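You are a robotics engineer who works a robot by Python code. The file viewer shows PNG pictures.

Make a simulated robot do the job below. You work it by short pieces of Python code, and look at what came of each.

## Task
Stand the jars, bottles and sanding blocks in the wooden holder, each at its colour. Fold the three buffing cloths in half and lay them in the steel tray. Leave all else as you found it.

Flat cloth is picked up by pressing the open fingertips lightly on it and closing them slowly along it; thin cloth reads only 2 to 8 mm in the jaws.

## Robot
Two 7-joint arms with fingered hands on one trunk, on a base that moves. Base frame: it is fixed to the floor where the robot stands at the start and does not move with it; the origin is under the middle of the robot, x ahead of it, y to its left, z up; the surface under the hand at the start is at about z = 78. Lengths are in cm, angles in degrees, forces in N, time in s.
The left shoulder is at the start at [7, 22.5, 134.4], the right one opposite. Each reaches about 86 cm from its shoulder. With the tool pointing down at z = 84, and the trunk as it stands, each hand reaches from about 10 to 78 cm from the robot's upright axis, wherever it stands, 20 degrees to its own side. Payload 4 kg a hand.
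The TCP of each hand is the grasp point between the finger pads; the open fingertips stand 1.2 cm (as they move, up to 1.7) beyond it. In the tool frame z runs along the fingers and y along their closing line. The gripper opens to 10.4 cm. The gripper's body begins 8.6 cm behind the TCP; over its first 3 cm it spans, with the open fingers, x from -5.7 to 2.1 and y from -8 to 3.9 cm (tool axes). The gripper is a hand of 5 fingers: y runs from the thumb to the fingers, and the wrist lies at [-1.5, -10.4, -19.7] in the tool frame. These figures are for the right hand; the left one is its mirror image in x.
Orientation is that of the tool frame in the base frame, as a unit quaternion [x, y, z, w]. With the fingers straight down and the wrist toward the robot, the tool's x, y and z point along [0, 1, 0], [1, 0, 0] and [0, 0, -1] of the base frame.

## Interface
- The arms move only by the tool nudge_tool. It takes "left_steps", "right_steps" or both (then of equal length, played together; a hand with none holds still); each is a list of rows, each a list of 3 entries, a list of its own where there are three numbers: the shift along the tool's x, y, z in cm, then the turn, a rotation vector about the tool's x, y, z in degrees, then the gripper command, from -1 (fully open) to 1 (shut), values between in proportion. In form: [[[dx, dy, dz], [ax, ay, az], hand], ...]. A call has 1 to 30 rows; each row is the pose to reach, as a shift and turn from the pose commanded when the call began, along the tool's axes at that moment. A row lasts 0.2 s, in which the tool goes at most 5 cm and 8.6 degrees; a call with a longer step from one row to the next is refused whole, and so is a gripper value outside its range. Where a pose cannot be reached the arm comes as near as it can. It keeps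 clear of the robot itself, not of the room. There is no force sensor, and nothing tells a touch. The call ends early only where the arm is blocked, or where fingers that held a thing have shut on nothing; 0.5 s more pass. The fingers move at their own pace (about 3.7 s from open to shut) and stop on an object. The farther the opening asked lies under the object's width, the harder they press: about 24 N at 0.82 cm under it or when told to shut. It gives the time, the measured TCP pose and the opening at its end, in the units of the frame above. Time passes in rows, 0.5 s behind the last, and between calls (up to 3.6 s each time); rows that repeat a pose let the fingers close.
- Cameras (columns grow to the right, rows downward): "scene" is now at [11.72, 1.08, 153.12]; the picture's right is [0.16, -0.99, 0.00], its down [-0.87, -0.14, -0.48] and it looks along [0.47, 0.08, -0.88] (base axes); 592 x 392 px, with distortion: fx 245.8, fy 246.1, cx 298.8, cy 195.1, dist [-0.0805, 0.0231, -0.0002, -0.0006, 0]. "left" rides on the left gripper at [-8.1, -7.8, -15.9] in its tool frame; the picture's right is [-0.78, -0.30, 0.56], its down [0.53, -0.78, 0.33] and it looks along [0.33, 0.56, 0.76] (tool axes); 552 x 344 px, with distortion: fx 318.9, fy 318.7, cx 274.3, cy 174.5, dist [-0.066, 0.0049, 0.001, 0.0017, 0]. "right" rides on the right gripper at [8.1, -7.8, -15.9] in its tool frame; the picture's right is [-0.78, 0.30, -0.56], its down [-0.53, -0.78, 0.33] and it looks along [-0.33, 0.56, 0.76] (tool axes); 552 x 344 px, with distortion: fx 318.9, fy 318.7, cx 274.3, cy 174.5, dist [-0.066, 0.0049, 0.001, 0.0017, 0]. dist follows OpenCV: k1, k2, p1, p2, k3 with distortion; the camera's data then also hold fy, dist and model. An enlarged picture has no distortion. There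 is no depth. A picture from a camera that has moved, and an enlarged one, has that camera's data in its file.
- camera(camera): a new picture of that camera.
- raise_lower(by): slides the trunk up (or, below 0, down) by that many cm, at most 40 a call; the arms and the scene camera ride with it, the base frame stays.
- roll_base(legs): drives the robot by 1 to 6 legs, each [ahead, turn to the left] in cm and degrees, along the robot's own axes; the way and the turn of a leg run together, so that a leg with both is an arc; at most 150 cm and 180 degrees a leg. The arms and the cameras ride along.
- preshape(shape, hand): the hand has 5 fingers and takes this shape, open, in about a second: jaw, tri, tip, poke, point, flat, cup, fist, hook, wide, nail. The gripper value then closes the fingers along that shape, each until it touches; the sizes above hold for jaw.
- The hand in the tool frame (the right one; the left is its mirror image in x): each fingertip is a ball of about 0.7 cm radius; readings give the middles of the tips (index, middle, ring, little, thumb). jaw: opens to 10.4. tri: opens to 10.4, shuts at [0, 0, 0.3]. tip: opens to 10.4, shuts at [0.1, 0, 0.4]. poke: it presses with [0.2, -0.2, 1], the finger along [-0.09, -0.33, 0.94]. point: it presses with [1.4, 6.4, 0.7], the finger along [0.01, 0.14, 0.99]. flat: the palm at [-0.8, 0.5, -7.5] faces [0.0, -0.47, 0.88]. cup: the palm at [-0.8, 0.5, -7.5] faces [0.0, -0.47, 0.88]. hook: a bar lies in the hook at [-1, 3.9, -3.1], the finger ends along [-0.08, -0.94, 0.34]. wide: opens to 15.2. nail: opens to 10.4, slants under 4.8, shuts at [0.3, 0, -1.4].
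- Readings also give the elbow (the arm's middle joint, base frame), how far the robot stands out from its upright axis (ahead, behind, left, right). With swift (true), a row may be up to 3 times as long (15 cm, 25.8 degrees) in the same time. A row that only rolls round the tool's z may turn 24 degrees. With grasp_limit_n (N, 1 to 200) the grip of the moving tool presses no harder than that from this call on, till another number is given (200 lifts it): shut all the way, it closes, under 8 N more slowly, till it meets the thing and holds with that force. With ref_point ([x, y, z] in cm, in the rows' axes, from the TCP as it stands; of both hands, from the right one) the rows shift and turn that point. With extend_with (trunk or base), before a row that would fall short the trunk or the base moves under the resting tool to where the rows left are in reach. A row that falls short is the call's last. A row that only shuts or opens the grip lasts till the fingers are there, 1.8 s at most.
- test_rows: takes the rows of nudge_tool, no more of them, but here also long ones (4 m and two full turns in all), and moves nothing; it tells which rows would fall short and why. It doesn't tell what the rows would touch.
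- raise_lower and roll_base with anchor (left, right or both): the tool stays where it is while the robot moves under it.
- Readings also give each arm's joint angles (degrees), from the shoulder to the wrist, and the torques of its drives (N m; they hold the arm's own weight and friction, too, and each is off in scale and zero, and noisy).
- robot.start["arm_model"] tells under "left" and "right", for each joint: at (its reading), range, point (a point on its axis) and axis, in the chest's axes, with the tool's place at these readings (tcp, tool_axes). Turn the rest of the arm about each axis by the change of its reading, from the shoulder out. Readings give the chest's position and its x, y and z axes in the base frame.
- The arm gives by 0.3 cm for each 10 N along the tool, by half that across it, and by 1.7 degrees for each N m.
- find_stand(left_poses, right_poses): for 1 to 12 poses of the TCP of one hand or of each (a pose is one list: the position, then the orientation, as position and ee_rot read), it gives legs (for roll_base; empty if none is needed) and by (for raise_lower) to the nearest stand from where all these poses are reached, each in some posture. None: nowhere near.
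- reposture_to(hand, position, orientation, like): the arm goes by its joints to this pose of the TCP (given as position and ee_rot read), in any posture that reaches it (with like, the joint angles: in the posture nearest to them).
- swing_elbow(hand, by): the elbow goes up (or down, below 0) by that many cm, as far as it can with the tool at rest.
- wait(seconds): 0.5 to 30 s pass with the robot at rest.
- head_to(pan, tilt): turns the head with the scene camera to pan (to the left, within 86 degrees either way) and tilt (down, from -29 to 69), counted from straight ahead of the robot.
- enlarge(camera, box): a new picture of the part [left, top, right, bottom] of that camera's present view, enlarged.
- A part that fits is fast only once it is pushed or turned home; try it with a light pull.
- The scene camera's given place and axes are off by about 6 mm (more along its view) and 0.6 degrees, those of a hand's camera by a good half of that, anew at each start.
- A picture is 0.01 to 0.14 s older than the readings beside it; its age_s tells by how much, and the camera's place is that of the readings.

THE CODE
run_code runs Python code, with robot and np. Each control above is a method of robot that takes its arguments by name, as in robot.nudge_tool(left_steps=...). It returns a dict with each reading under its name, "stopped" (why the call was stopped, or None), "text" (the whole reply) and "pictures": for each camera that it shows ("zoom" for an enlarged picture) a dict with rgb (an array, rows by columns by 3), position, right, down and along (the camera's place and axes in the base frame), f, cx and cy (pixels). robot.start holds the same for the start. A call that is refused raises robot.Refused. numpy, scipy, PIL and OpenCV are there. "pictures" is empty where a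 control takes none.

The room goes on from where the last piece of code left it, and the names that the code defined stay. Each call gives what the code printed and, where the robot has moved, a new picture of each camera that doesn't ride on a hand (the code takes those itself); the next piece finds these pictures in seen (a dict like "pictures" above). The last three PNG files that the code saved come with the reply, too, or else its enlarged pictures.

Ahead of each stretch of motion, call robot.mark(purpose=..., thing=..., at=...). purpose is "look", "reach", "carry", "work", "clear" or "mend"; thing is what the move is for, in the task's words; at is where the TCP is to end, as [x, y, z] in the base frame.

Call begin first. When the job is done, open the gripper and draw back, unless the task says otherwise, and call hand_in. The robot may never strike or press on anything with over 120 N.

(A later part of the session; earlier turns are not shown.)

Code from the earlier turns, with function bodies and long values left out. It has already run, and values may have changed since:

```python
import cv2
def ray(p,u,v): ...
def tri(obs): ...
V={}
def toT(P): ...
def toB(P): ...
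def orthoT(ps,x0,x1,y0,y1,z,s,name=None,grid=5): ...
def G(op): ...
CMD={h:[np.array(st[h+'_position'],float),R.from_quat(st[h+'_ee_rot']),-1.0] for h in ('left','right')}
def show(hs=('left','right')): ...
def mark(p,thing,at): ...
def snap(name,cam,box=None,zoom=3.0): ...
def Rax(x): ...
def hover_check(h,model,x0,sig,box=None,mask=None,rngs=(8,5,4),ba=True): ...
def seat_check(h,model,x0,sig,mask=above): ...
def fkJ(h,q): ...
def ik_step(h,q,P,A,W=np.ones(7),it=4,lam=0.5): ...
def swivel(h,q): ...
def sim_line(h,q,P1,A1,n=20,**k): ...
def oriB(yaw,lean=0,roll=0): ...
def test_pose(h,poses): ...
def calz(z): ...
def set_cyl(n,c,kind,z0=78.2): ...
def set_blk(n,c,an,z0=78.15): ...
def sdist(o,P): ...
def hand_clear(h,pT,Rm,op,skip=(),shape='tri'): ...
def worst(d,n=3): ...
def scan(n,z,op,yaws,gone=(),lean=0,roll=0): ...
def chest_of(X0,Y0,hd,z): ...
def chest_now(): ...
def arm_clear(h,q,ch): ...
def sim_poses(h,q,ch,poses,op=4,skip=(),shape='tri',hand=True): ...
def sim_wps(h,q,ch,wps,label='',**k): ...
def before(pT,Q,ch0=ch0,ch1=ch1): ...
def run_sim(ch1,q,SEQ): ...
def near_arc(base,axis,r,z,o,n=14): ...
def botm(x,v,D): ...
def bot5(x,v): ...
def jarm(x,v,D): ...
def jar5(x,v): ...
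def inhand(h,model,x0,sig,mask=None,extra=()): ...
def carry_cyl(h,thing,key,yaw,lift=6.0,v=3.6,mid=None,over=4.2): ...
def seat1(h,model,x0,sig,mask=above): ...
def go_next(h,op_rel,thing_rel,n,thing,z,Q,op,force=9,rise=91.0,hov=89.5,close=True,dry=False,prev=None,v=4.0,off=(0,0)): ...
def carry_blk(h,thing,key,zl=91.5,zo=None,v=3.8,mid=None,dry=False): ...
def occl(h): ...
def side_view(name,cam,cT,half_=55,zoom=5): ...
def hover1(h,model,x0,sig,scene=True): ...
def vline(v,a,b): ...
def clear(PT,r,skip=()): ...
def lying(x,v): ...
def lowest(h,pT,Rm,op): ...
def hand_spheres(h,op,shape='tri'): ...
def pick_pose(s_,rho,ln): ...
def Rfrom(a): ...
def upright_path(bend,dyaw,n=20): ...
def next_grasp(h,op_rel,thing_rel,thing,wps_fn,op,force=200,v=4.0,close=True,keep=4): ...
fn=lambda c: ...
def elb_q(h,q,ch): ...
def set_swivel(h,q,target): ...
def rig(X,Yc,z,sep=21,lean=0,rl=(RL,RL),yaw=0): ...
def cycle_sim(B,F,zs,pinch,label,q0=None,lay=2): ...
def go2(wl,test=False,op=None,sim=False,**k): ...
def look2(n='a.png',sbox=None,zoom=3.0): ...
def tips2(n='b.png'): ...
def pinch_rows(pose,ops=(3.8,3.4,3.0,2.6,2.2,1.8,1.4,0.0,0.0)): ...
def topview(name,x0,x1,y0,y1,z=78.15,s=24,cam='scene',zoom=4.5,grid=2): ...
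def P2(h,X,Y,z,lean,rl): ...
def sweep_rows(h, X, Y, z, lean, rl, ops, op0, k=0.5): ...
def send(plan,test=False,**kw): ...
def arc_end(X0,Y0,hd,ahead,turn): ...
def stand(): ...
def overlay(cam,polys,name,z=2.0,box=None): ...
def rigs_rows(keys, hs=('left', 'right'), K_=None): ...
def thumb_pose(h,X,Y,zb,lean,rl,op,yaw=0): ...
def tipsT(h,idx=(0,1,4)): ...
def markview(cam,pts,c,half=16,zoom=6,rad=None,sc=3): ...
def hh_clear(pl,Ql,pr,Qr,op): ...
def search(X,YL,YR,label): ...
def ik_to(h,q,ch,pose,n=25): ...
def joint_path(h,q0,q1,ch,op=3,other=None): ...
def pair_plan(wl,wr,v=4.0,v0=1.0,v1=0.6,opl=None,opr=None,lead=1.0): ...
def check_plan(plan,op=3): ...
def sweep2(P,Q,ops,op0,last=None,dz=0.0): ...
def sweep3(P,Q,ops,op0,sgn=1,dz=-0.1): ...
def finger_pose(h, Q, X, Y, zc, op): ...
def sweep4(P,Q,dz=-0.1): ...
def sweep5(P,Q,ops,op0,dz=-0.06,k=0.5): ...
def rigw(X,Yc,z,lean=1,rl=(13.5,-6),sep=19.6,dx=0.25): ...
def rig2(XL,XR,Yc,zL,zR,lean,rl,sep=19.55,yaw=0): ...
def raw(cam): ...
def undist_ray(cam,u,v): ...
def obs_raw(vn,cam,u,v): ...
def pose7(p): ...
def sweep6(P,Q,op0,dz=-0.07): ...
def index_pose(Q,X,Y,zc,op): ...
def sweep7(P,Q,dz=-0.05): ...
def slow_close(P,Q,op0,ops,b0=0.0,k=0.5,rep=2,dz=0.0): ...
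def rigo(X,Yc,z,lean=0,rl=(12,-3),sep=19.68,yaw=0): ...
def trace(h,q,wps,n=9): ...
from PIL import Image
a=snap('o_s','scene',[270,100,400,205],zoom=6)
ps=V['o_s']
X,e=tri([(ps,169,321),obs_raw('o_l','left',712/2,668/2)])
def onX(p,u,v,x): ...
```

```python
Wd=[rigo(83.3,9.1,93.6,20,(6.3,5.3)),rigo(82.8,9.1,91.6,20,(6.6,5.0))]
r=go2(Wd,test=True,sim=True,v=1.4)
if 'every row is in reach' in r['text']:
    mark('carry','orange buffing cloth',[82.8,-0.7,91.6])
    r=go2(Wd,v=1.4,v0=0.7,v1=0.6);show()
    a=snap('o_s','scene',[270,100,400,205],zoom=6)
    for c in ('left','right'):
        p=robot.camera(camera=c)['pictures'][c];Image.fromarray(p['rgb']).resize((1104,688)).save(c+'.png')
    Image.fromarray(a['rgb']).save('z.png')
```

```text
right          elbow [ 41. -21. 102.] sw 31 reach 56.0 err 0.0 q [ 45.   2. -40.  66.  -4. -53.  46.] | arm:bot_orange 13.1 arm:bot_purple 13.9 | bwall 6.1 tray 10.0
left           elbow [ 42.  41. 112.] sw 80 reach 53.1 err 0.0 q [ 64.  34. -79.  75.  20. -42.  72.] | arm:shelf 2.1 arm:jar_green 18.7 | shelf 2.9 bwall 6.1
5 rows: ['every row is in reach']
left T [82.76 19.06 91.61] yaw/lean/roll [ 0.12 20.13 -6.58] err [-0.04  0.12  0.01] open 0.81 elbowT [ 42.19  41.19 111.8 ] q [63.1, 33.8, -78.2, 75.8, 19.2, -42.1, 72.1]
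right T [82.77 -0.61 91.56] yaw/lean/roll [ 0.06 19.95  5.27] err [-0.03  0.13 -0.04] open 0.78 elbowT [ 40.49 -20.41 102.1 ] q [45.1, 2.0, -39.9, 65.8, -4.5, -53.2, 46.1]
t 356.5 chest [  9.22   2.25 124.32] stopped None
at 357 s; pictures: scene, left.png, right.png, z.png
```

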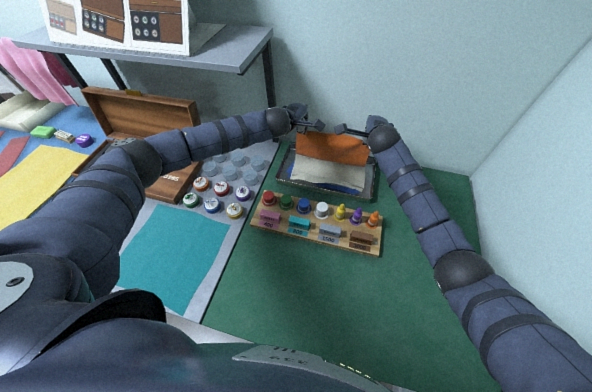

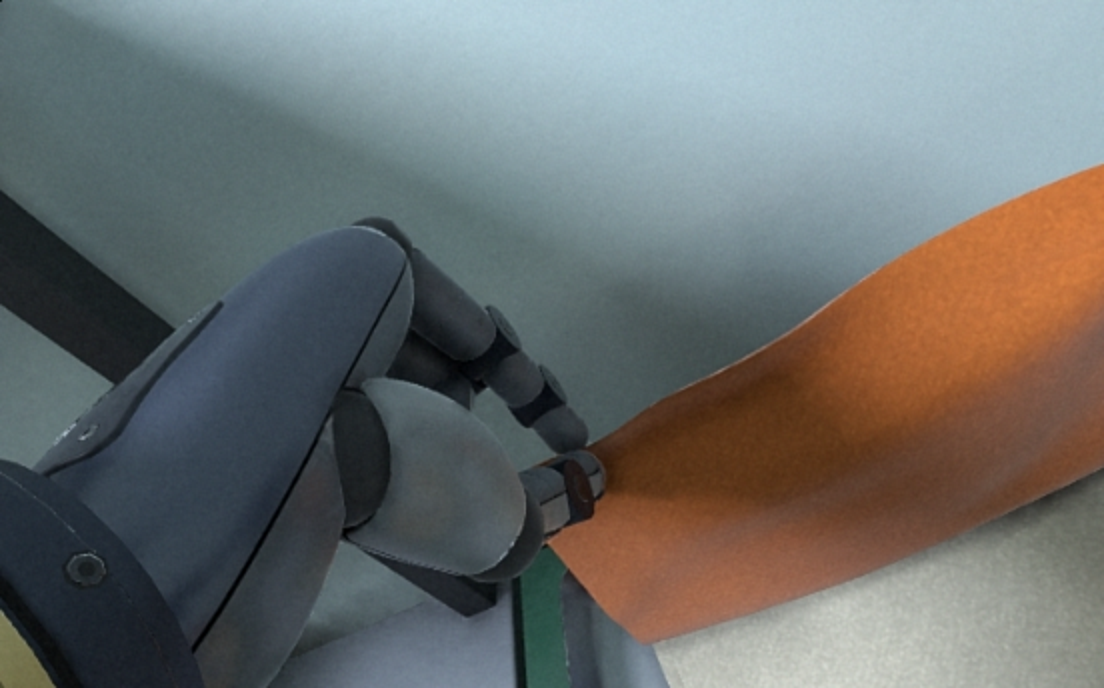

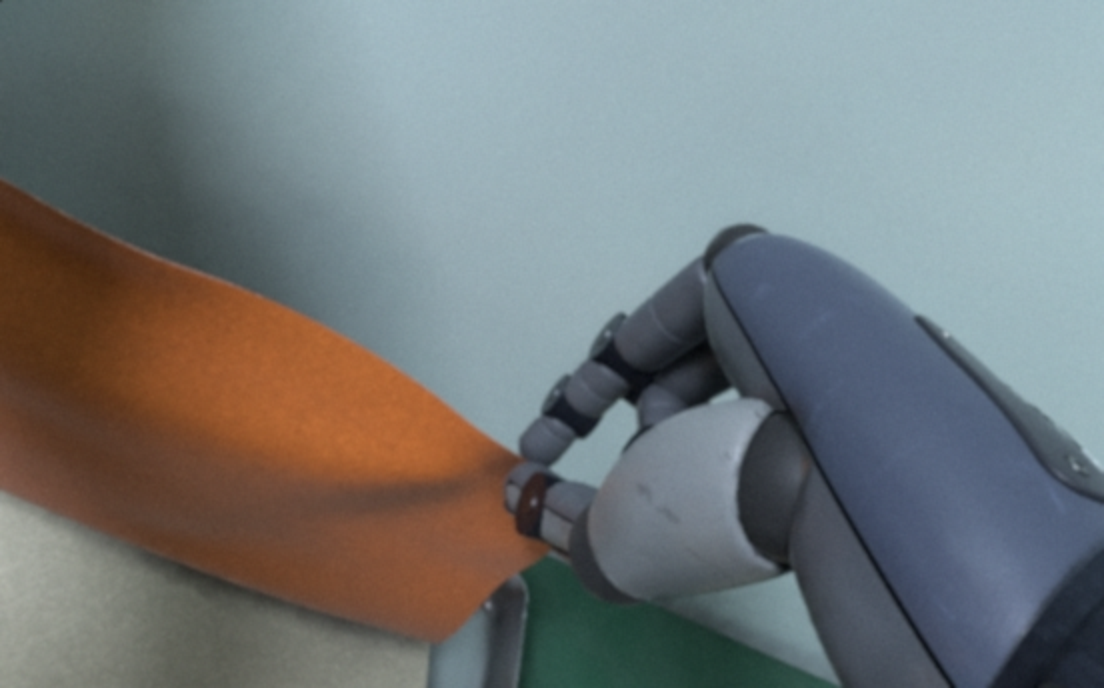

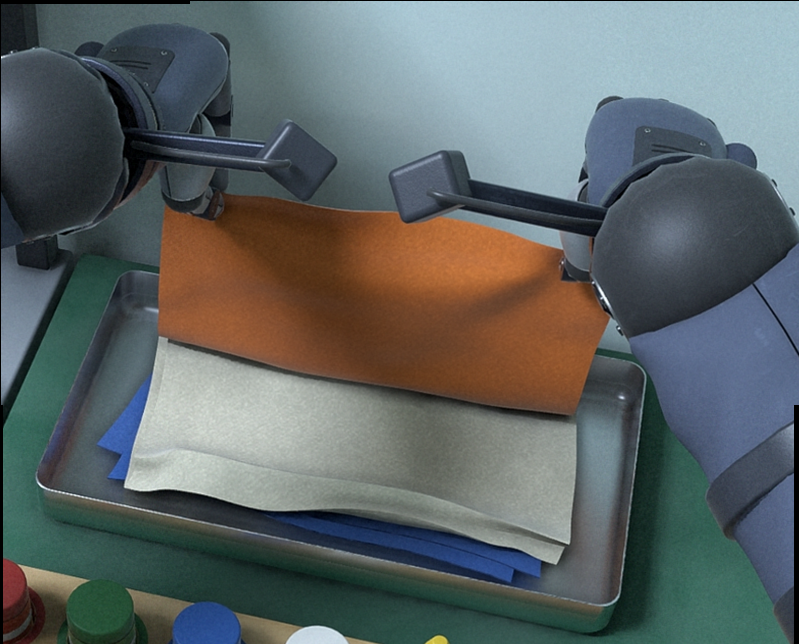

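```python
Wl=[rigo(82.2,9.1,90.4,19.5,(6.8,4.8)),rigo(74.3,9.1,83.0,9,(9,2.2)),rigo(73.0,9.1,82.6,7,(9.5,1.5))]
pl=pair_plan([w['left'] for w in Wl],[w['right'] for w in Wl],v=1.6,v0=0.7,v1=0.5)
r=check_plan(pl,op=0.8)
```

```text
left elbow [ 39.  44. 110.] reach 53.0 err 0.0 [ 56.  40. -81.  85.  26. -43.  73.] | arm:shelf 4.9 arm:jar_red 12.5 | tray 2.0 shelf 5.4 jar_green 5.7
right elbow [ 36. -22.  98.] reach 55.9 err 0.0 [ 34.   5. -43.  75.  -2. -64.  45.] | arm:bot_orange 9.0 arm:bot_purple 9.1 | tray 2.0 bot_purple 5.7 holder 6.1
hh [-0.6 -0.5 -0.5 -0.4 -0.4 -0.3 -0.3 -0.2 -0.2 -0.1 -0.1 -0.1 -0.1]
13 rows: ['every row is in reach']
at 357 s; pictures: scene
```

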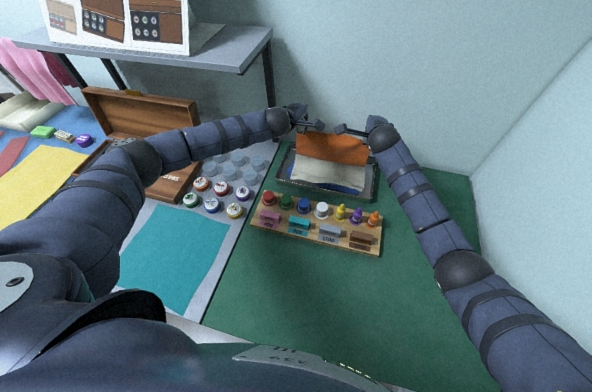

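```python
mark('work','orange buffing cloth',[73.0,-0.7,82.6])
r=send(pl);show()
a=snap('o_s','scene',[265,110,400,215],zoom=6)
for c in ('left','right'):
    p=robot.camera(camera=c)['pictures'][c];Image.fromarray(p['rgb']).resize((1104,688)).save(c+'.png')
Image.fromarray(a['rgb']).save('z.png')
```

```text
left T [72.97 19.04 82.62] yaw/lean/roll [ 0.07  7.05 -9.53] err [-0.03  0.1   0.02] open 0.81 elbowT [ 38.75  44.06 109.6 ] q [55.7, 39.8, -81.3, 85.1, 25.9, -43.3, 72.7]
right T [73.   -0.65 82.57] yaw/lean/roll [0.13 7.12 1.3 ] err [ 0.    0.09 -0.03] open 0.78 elbowT [ 35.87 -21.8   98.  ] q [34.7, 4.6, -43.4, 75.3, -2.4, -64.4, 44.8]
t 360.2 chest [  9.2    2.26 124.31] stopped None
at 360 s; pictures: scene, left.png, right.png, z.png
```

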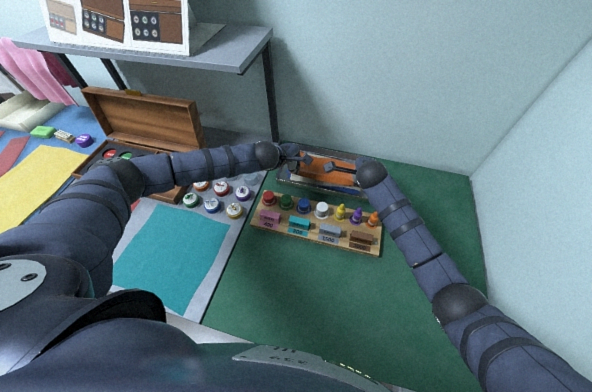

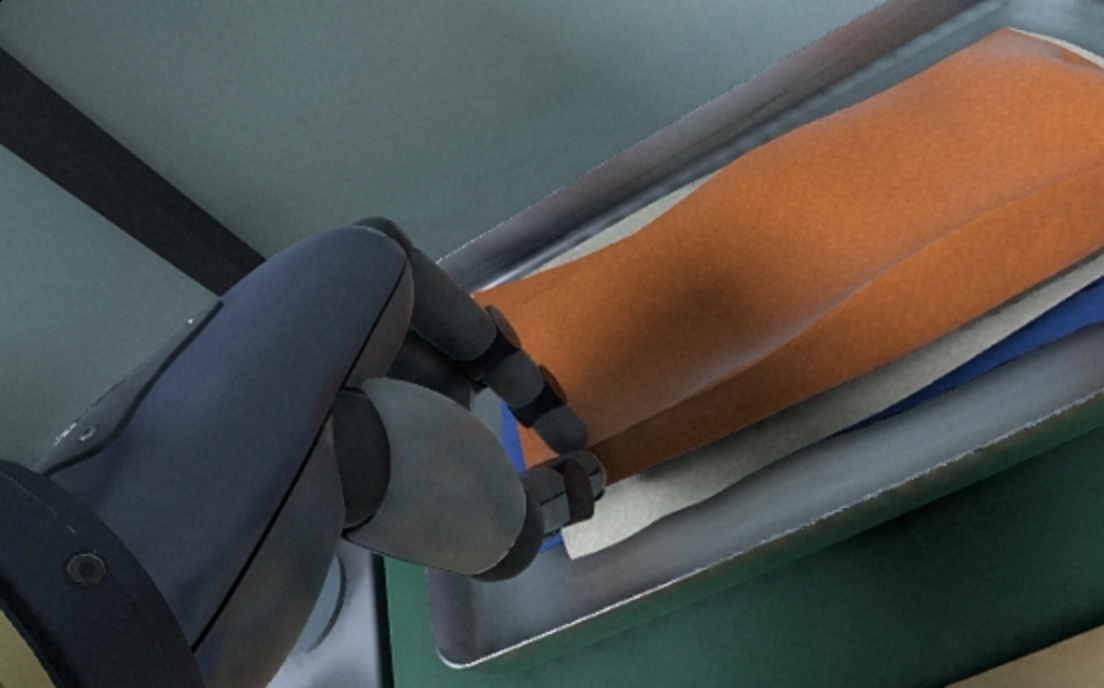

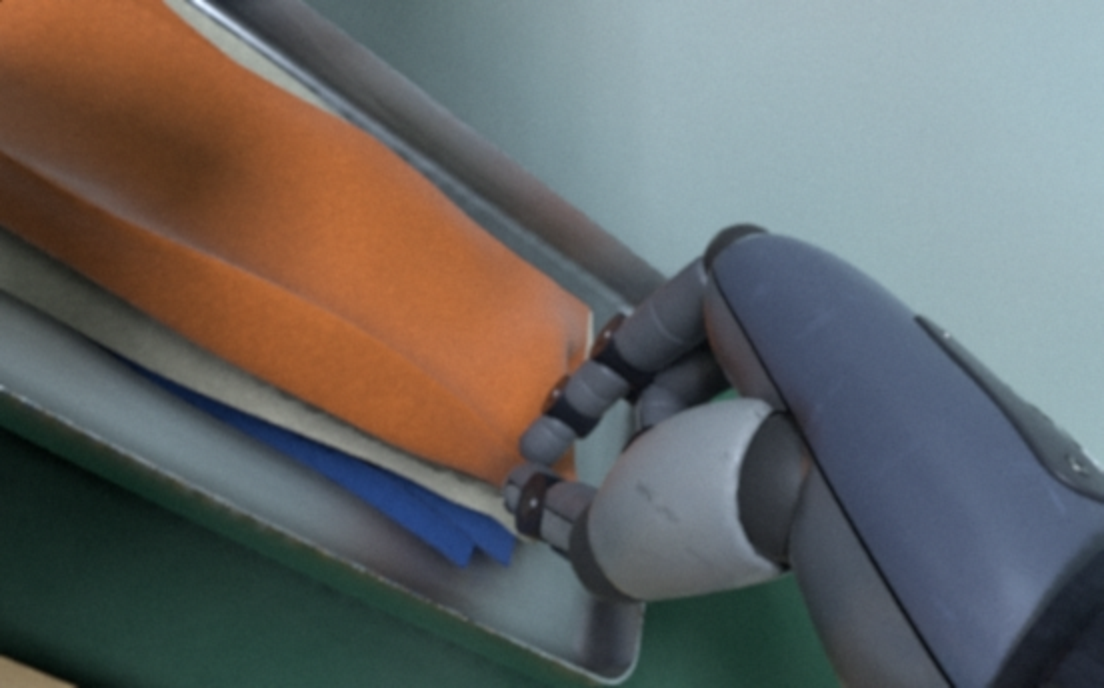

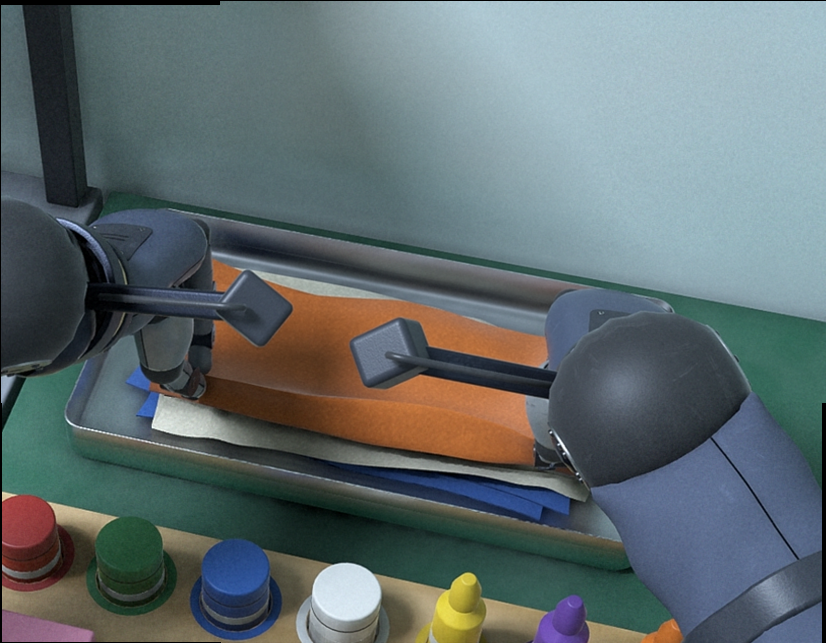

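```python
snap('o_l','left',zoom=2.0);snap('o_r','right',zoom=2.0)
orthoT([V['o_l']],67,89,-8,27,80.2,30,'l.png',grid=1)
orthoT([V['o_r']],67,89,-8,27,80.2,30,'r.png',grid=1)
orthoT([V['o_s']],67,89,-8,27,80.2,30,'s.png',grid=1)
for lean in (7,12,16,20,25):
    w=rigo(72.0,9.1,82.5,lean,(9.5,1.5))
    print(lean,[worst(hand_clear(h,w[h][0],w[h][1],1.8,(),'tri'),3) for h in ('left','right')])
```

```text
7 ['tray 1.0 jar_green 4.7 holder 4.9', 'tray 1.0 bot_purple 4.8 holder 4.9']
12 ['tray 0.8 jar_green 4.2 holder 4.7', 'tray 0.8 bot_purple 4.3 holder 4.7']
16 ['tray 0.7 jar_green 3.8 holder 4.5', 'tray 0.7 bot_purple 3.5 bot_yellow 4.4']
20 ['tray 0.6 jar_green 3.5 holder 4.3', 'tray 0.6 bot_purple 2.8 bot_yellow 3.9']
25 ['tray 0.4 jar_green 3.0 holder 3.9', 'tray 0.4 bot_purple 1.8 bot_yellow 3.0']
at 360 s; pictures: l.png, r.png, s.png
```

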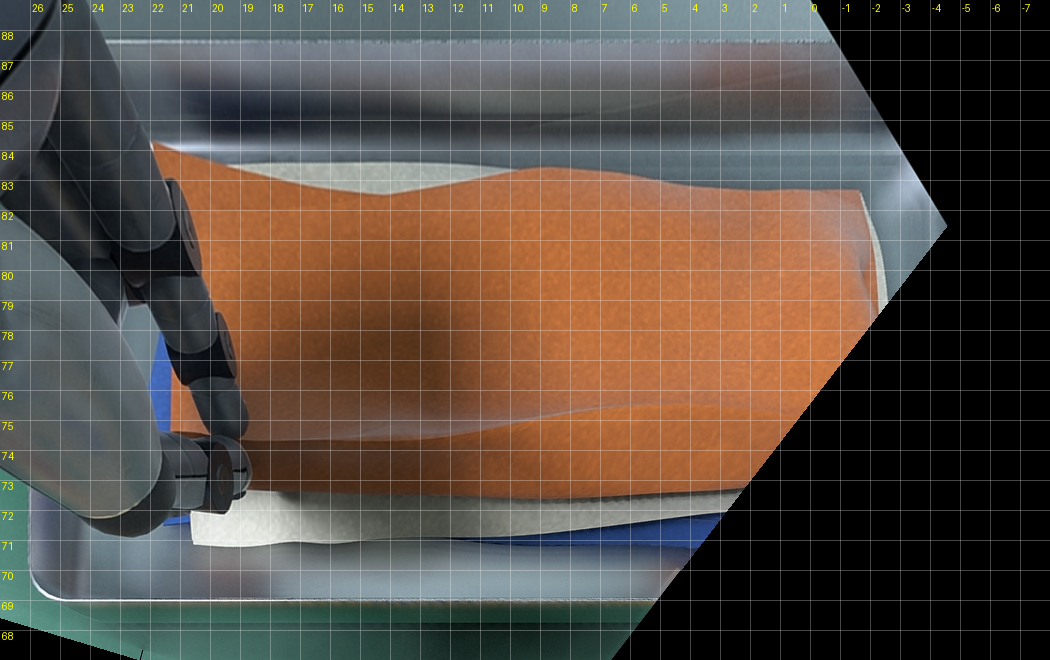

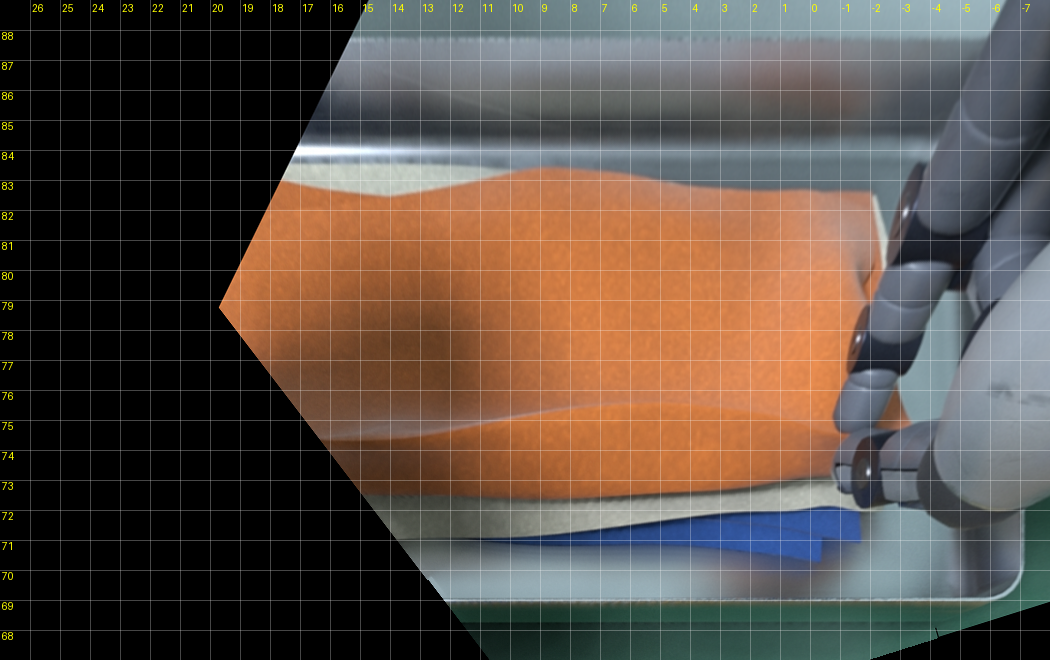

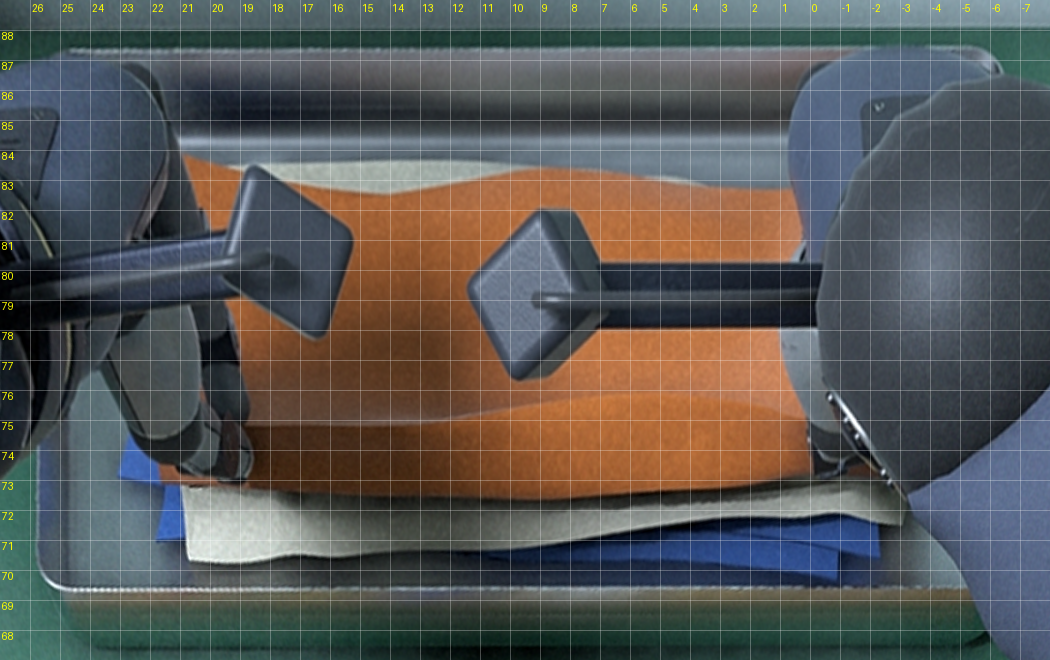

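```python
p=robot.enlarge(camera='right',box=[240,135,340,197+10])['pictures']['zoom'];Image.fromarray(p['rgb']).resize((1104,790),Image.BICUBIC).save('r.png')
p=robot.enlarge(camera='left',box=[460,0,552,58])['pictures']['zoom'];Image.fromarray(p['rgb']).resize((1104,690),Image.BICUBIC).save('l.png')
p=robot.enlarge(camera='left',box=[215,115,345,195])['pictures']['zoom'];Image.fromarray(p['rgb']).resize((1104,690),Image.BICUBIC).save('l2.png')
```

```text
at 360 s; pictures: r.png, l.png, l2.png
```

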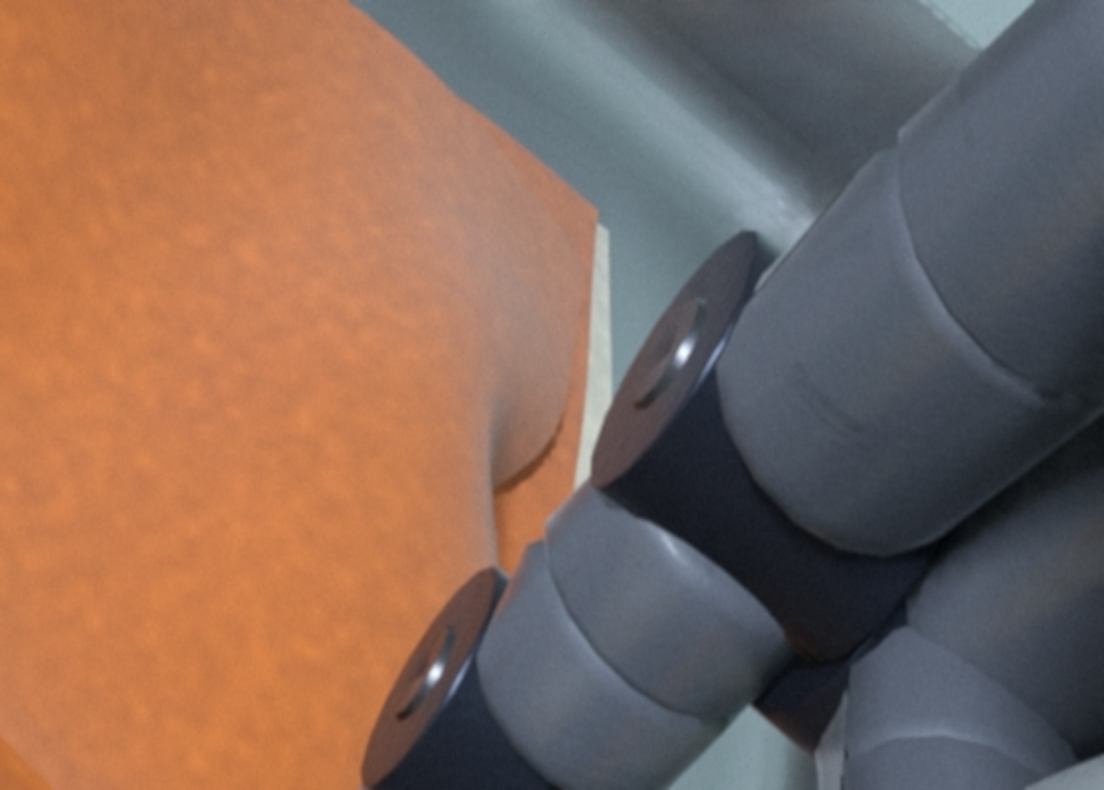

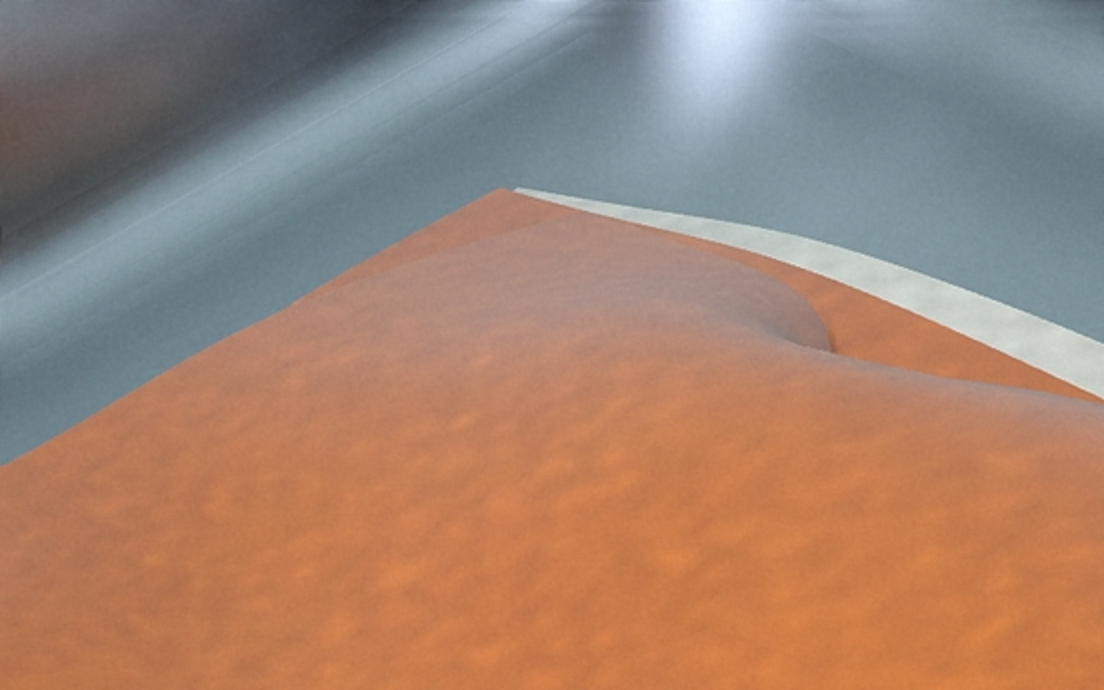

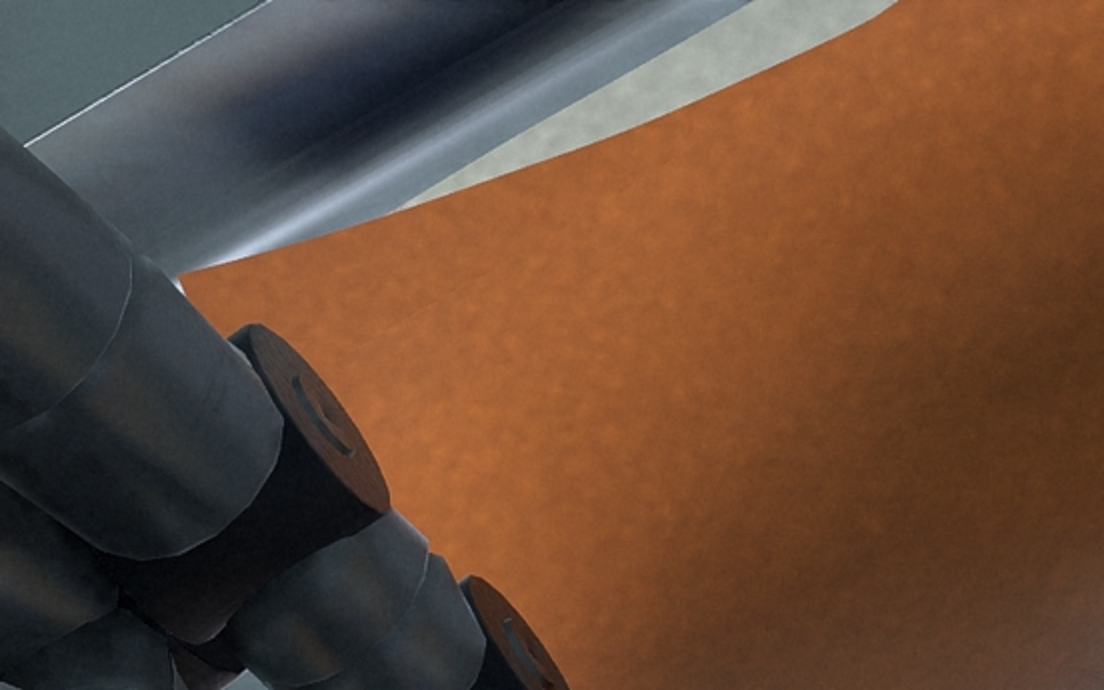

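```python
snap('o_l','left',zoom=4.0);snap('o_r','right',zoom=4.0)
def warp(p,x0,x1,y0,y1,z,s,dx=0,dy=0):
    xs=x1-(np.arange(int((x1-x0)*s))+.5)/s;ys=y1-(np.arange(int((y1-y0)*s))+.5)/s
    Xg,Yg=np.meshgrid(xs,ys,indexing='ij');P=toB(np.c_[Xg.ravel()+dx,Yg.ravel()+dy,np.full(Xg.size,z)])
    d=P-p['position'];zc=d@p['along'];u=p['f']*(d@p['right'])/zc+p['cx'];v=p['f']*(d@p['down'])/zc+p['cy']
    g=p['rgb'].astype(np.float32).mean(2)
    return cv2.remap(g,u.reshape(Xg.shape).astype(np.float32),v.reshape(Xg.shape).astype(np.float32),cv2.INTER_LINEAR)
def sweep(pa,pb,x0,x1,y0,y1,zs,s=30,win=14,dxs=(0,)):
    best=None
    out=[]
    for dx in dxs:
        C=[]
        for z in zs:
            a=warp(pa,x0,x1,y0,y1,z,s);b=warp(pb,x0,x1,y0,y1,z,s,dx=dx)
            hp=lambda g:(cv2.GaussianBlur(g,(0,0),1.8)-cv2.GaussianBlur(g,(0,0),6))
            a=np.clip(hp(a),-3,3);b=np.clip(hp(b),-3,3);B=lambda g:cv2.GaussianBlur(g,(0,0),win)
            C.append(B(a*b)/np.sqrt(B(a*a)*B(b*b)+1e-6))
        C=np.array(C);out.append((C.max(0),np.array(zs)[C.argmax(0)]))
    return out
zs=np.arange(79,84.01,0.15);dxs=[-0.2,-0.1,-0.05,0,0.05,0.1,0.2]
res=sweep(V['o_l'],V['o_r'],71,86,-3,19,zs,dxs=dxs)
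print([(d,round(float(r_[0][90:330,120:480].mean()),3)) for d,r_ in zip(dxs,res)])
```

```text
[(-0.2, 0.504), (-0.1, 0.553), (-0.05, 0.693), (0, 0.803), (0.05, 0.753), (0.1, 0.578), (0.2, 0.275)]
at 360 s; pictures: 1793_zoom.png, 1794_zoom.png, 1795_zoom.png
```

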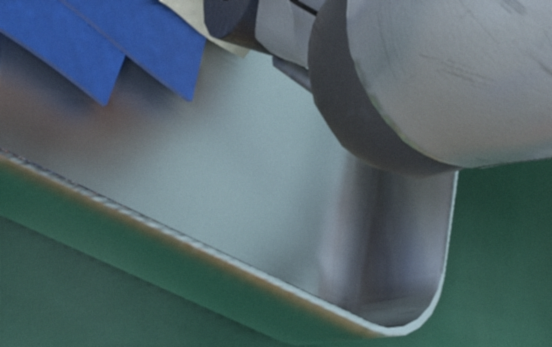

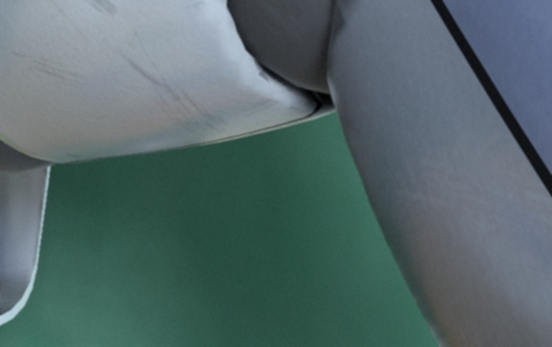

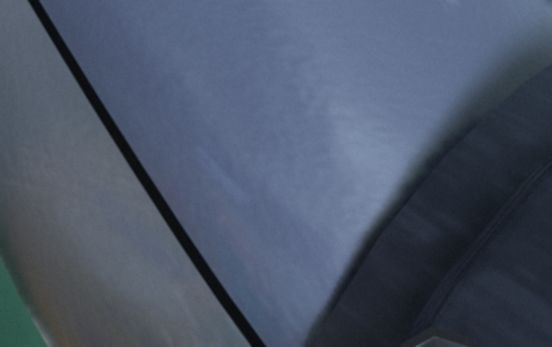

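```python
C,Z=sweep(V['o_l'],V['o_r'],70,86,-3,19,np.arange(78.6,84.01,0.1),win=9,dxs=[0.015])[0]
def zmap(C,Z,x1,y1,xs,ys,s=30,th=0.6):
    print('  X\\Y '+' '.join('%5.1f'%y for y in ys))
    for x in xs:
        print('%5.1f '%x+' '.join(('%5.1f'%Z[int((x1-x)*s),int((y1-y)*s)] if C[int((x1-x)*s),int((y1-y)*s)]>th else '   . ') for y in ys))
zmap(C,Z,86,19,np.arange(84.5,70.2,-0.5),[16,14,12,10,8,6,4,2,1,0,-1])
Image.fromarray(V['o_s']['rgb']).save('z.png')
```

```text
X\Y  16.0  14.0  12.0  10.0   8.0   6.0   4.0   2.0   1.0   0.0  -1.0
 84.5  78.6  80.7  80.7  82.2  82.2  79.4  78.9  79.4  79.4  79.4  79.4
 84.0  79.0  81.1  79.5  82.5  82.5  79.8  79.3  79.5  79.7  79.7  79.1
 83.5  79.6  79.5  79.6  82.9  82.9  80.1  79.7  79.6  80.0  79.6  79.3
 83.0  79.7  79.6  79.7  79.9  83.2  80.1  79.9  79.8  79.7  79.8  79.6
 82.5  79.7  79.6  79.7  79.9  80.0  80.9  80.0  79.8  79.8  79.9  80.9
 82.0  80.8  79.5  82.8  79.8  80.0  81.3  80.0  79.8  79.8  80.0  81.4
 81.5  81.3  79.4  83.2  79.7  79.8  80.0  79.9  79.7  79.8  80.1  81.7
 81.0  79.4  79.3  79.3  79.6  79.7  79.9  79.8  79.7  79.8  80.2  80.3
 80.5  79.2  79.1  79.1  79.3  79.6  79.7  79.7  79.7  79.8  80.3  80.5
 80.0  79.1  79.0  79.0  79.2  79.4  79.6  79.6  79.6  79.9  80.4  80.6
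 79.5  79.0  79.0  79.0  79.1  79.3  79.4  79.5  79.6  79.9  80.5  80.6
 79.0  79.0  79.0  79.0  79.0  79.1  79.3  79.4  79.6  80.0  80.6  80.8
 78.5  79.0  78.9  79.0  79.0  79.0  79.2  79.4  79.6  80.0  80.6    . 
 78.0  79.0  78.9  79.0  78.9  79.0  79.1  79.3  79.6  80.0  80.6    . 
 77.5  79.0  79.0  78.9  78.9  79.0  79.1  79.3  79.7  80.1  80.6    . 
 77.0  79.1  79.0  79.0  79.0  79.0  79.1  79.3  79.7  80.1  80.5    . 
 76.5  79.2  79.1  79.1  79.1    .   79.2  79.4  79.7  80.1    .     . 
 76.0  79.4  79.4  79.3    .     .     .   79.5  79.8  80.1    .     . 
 75.5  79.0  79.7    .     .     .   80.6  79.9  80.0    .     .     . 
 75.0  79.1  80.0  81.3    .     .   80.9  81.4  80.9    .     .     . 
 74.5  79.2  80.5  80.8  81.0    .   81.9  81.7    .     .     .     . 
 74.0    .   81.0  81.2  81.4    .   81.9  82.0  78.6    .     .     . 
 73.5    .   81.4  81.6  81.7  81.6  78.6  79.0  78.6    .     .     . 
 73.0    .   81.9  81.8  78.8  79.1  79.1  79.4    .     .     .     . 
 72.5    .   80.2  78.9  78.9  79.2  79.3  79.3    .     .     .     . 
 72.0    .   78.6  78.9  78.9  79.2  79.2  79.3    .     .     .     . 
 71.5    .     .   78.6  78.6  78.6  79.0  78.6    .     .     .     . 
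 71.0    .     .   79.6  78.6  78.6  78.6  78.6    .     .     .     . 
 70.5    .     .   80.3  78.7  79.0  79.7    .     .     .     .     .
at 360 s; pictures: z.png
```

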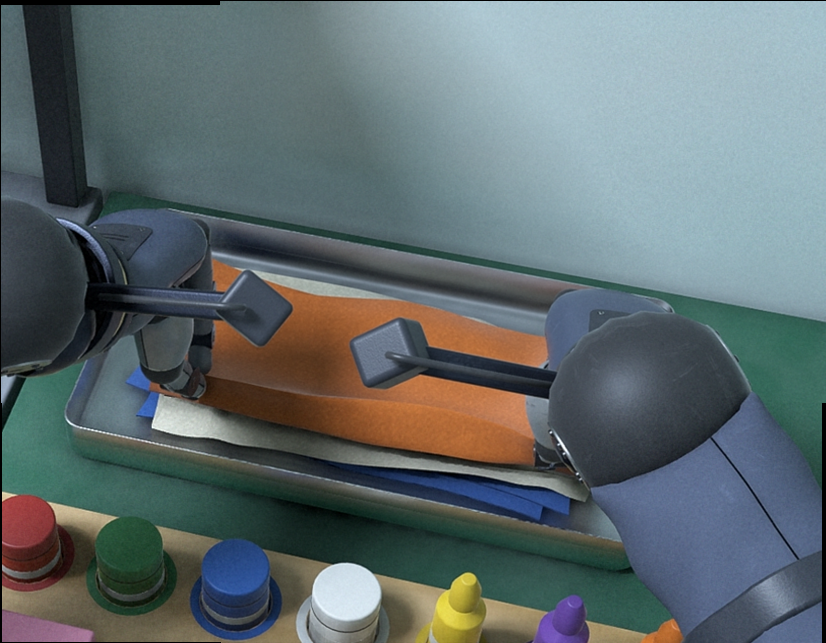

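```python
rows=[(72.4,72.6,82.6,5),(71.8,72.1,82.6,3),(71.3,71.7,82.7,1),(70.9,71.3,82.9,0),(70.6,71.0,83.4,0),(70.5,70.8,84.4,0),(70.4,70.6,86,0),(70.3,70.4,88,0),(70.2,70.2,89.5,0),(70.2,70.2,90.2,0)]
W=[]
for xl,xr,z,lean in rows:
    w=rigo(xr,9.1,z,lean,(9.5,1.5));w['left'][0][0]=xl;W.append(w)
ops=[None,1.8]+[1.8]*4+[2.4]*4
pl={h:([(toB(w[h][0]),w[h][1]) for w in W],[CMD[h][2] if o is None else G(o) for o in ops]) for h in ('left','right')}
r=check_plan(pl,op=1.8)
for w in W[:6]: print([worst(hand_clear(h,w[h][0],w[h][1],1.8,(),'tri'),1) for h in ('left','right')])
```

```text
left elbow [ 39.  46. 114.] reach 49.8 err 0.0 [ 65.  45. -81.  96.  43. -55.  65.] | arm:shelf 6.4 arm:jar_red 12.9 | tray 0.8 jar_green 4.5 holder 4.7
right elbow [ 38. -22. 100.] reach 53.1 err 0.0 [ 39.   5. -40.  87.   6. -84.  40.] | arm:bot_orange 9.4 arm:bot_purple 9.6 | tray 1.0 bot_purple 4.5 bot_yellow 4.9
hh [-0.   0.1  0.1  0.1  0.1  0.1  0.1  0.1  0.1  0.1]
10 rows: ['every row is in reach']
['tray 1.4', 'tray 1.5']
['tray 1.0', 'tray 1.2']
['tray 0.8', 'tray 1.0']
['tray 0.8', 'tray 1.0']
['tray 1.3', 'tray 1.3']
['tray 2.3', 'tray 2.3']
at 360 s; pictures: scene
```

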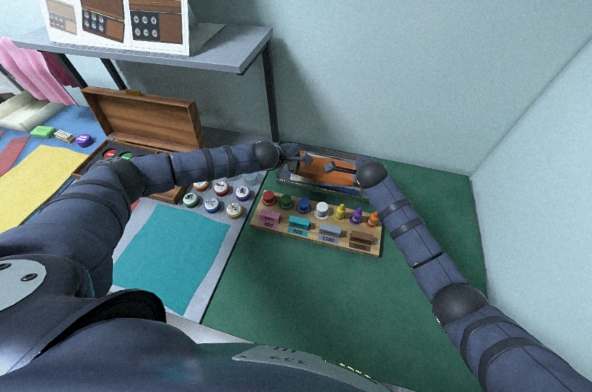

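```python
ops=[1.8]*6+[2.4]*4
pl={h:([(toB(w[h][0]),w[h][1]) for w in W],[G(o) for o in ops]) for h in ('left','right')}
mark('clear','orange buffing cloth',[70.2,-0.7,90.2])
r=send(pl);show()
a=snap('o_s','scene',[265,110,400,215],zoom=6)
snap('o_l','left',zoom=4.0);snap('o_r','right',zoom=4.0)
for c in ('left','right'):
    p=robot.camera(camera=c)['pictures'][c];Image.fromarray(p['rgb']).resize((1104,688)).save(c+'.png')
Image.fromarray(a['rgb']).save('z.png')
C,Z=sweep(V['o_l'],V['o_r'],69,87,-4,23,np.arange(78.4,84.01,0.1),win=9,dxs=[0.015])[0]
zmap(C,Z,87,23,np.arange(85.5,69.2,-0.5),[21,19,16,14,12,10,8,6,4,2,0,-1,-2])
```

```text
left T [70.18 19.03 90.25] yaw/lean/roll [-0.11  0.2  -9.55] err [-0.02  0.09  0.05] open 2.46 elbowT [ 39.1   46.53 114.1 ] q [65.0, 45.3, -81.6, 96.2, 43.0, -54.6, 65.4]
right T [70.14 -0.63 90.2 ] yaw/lean/roll [-0.05  0.2   1.36] err [-0.06  0.11  0.  ] open 2.02 elbowT [ 37.82 -22.26  99.5 ] q [38.9, 5.2, -40.9, 86.8, 6.2, -83.8, 40.8]
t 362.8 chest [  9.19   2.25 124.27] stopped None
  X\Y  21.0  19.0  16.0  14.0  12.0  10.0   8.0   6.0   4.0   2.0   0.0  -1.0  -2.0
 85.5  79.6  79.4  82.0  81.9  82.2  80.9  80.5  80.5  81.9  81.9  79.3  79.4  79.4
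 85.0  79.8  79.9  82.6  82.1  82.8  80.9  81.0  81.0  78.4  80.9  79.7  79.9  80.0
 84.5  80.3  80.3  82.9  82.6  83.1  81.4  81.5  78.6  78.6  79.9  80.2  80.4  80.4
 84.0  80.1  80.6  78.7  83.1  79.3  79.1  79.0  79.2  79.1  78.9  79.1  80.9  80.8
 83.5  80.3  79.9  79.7  79.6  79.5  79.6  79.6  79.8  79.5  79.5  79.3  81.4  81.3
 83.0  80.5  80.1  79.7  79.6  79.6  79.9  80.1  80.1  79.9  79.7  79.5  81.8  81.9
 82.5  80.3  80.1  79.8  79.7  79.8  80.1  80.2  80.3  80.2  79.8  82.2  82.3  82.2
 82.0    .   80.0  81.3  79.7  79.7  80.0  80.1  80.2  80.1  79.9  79.7  82.9  79.5
 81.5    .   80.0  82.0  79.6  79.6  79.9  80.0  80.1  80.1  79.9  79.7  79.7  79.6
 81.0    .   79.9  82.4  79.4  79.5  79.7  79.8  80.0  80.0  79.8  79.7  79.7  79.6
 80.5    .   79.8  79.4  79.3  79.4  79.5  79.7  79.9  79.8  79.7  79.7  79.7  79.7
 80.0    .   79.7  79.2  79.2  79.2  79.3  79.6  79.7  79.7  79.6  79.6  79.7  79.7
 79.5    .   79.6  79.1  79.1  79.1  79.2  79.4  79.5  79.6  79.5  79.6  79.7  79.7
 79.0    .   79.5  79.1  79.1  79.1  79.1  79.2  79.3  79.4  79.5  79.6  79.7  79.7
 78.5    .   79.4  79.1  79.1  79.1  79.1  79.1  79.2  79.3  79.4  79.5  79.6  79.7
 78.0    .   79.2  79.1  79.1  79.1  79.1  79.1  79.1  79.1  79.2  79.4  79.6  79.6
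 77.5    .   79.2  79.1  79.1  79.1  79.1  79.1  79.1  79.2  79.2  79.4  79.5  79.6
 77.0    .   79.3  79.1  79.1  79.1  79.1  79.1  79.1  79.2  79.2  79.4  79.5  79.5
 76.5    .   79.3  79.2  79.1  79.1  79.1  79.1  79.2  79.2  79.2  79.4  79.5  79.5
 76.0    .   79.4  79.3  79.2  79.2  79.2  79.3  79.3  79.3  79.3  79.5  79.5  79.6
 75.5    .   79.6  79.4  79.4  79.3  79.4  79.4  79.4  79.4  79.5  79.6  79.6  79.6
 75.0    .   79.8  79.6  79.6  79.5  79.6  79.6  79.6  79.6  79.7  79.7  79.7  79.7
 74.5    .   79.9  79.8    .   79.8  79.8  79.8  79.8  79.8  80.0  80.0  79.9  79.9
 74.0    .     .   80.0  80.1  80.0  80.0  79.9  78.5  80.0  80.2  80.1  80.1  80.0
 73.5    .     .   80.2  80.3  80.1  80.1  80.1  80.2  80.3  80.3  80.3  80.2  80.1
 73.0    .     .   80.4  80.4  80.3  80.4  80.6  80.7  80.8  80.7  80.4  80.3  78.4
 72.5    .     .   80.6  78.4  80.6  80.7  80.8  80.9  80.9  80.9  78.4  80.5  78.5
 72.0    .     .   78.4  78.4  80.7  78.4  78.4  78.6  80.9  78.6  78.6  80.1  78.6
 71.5    .     .   80.9  78.4  80.8  78.4  78.6  79.5  80.7  80.9  81.0  78.6    . 
 71.0    .     .   81.1  78.4  78.4  78.8  78.4  78.4  78.4  81.8  82.6    .     . 
 70.5    .     .   78.4  78.8  79.5  79.8  78.4  79.2  78.8  78.4  78.4    .     . 
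 70.0    .     .   78.4  79.9  81.2  78.6  78.6  78.5  78.7  78.4  78.4    .     . 
 69.5    .     .   78.4  79.9  81.8  79.4  80.9  79.2  79.7  78.8  78.4    .     .
at 363 s; pictures: scene, left.png, right.png, z.png
```

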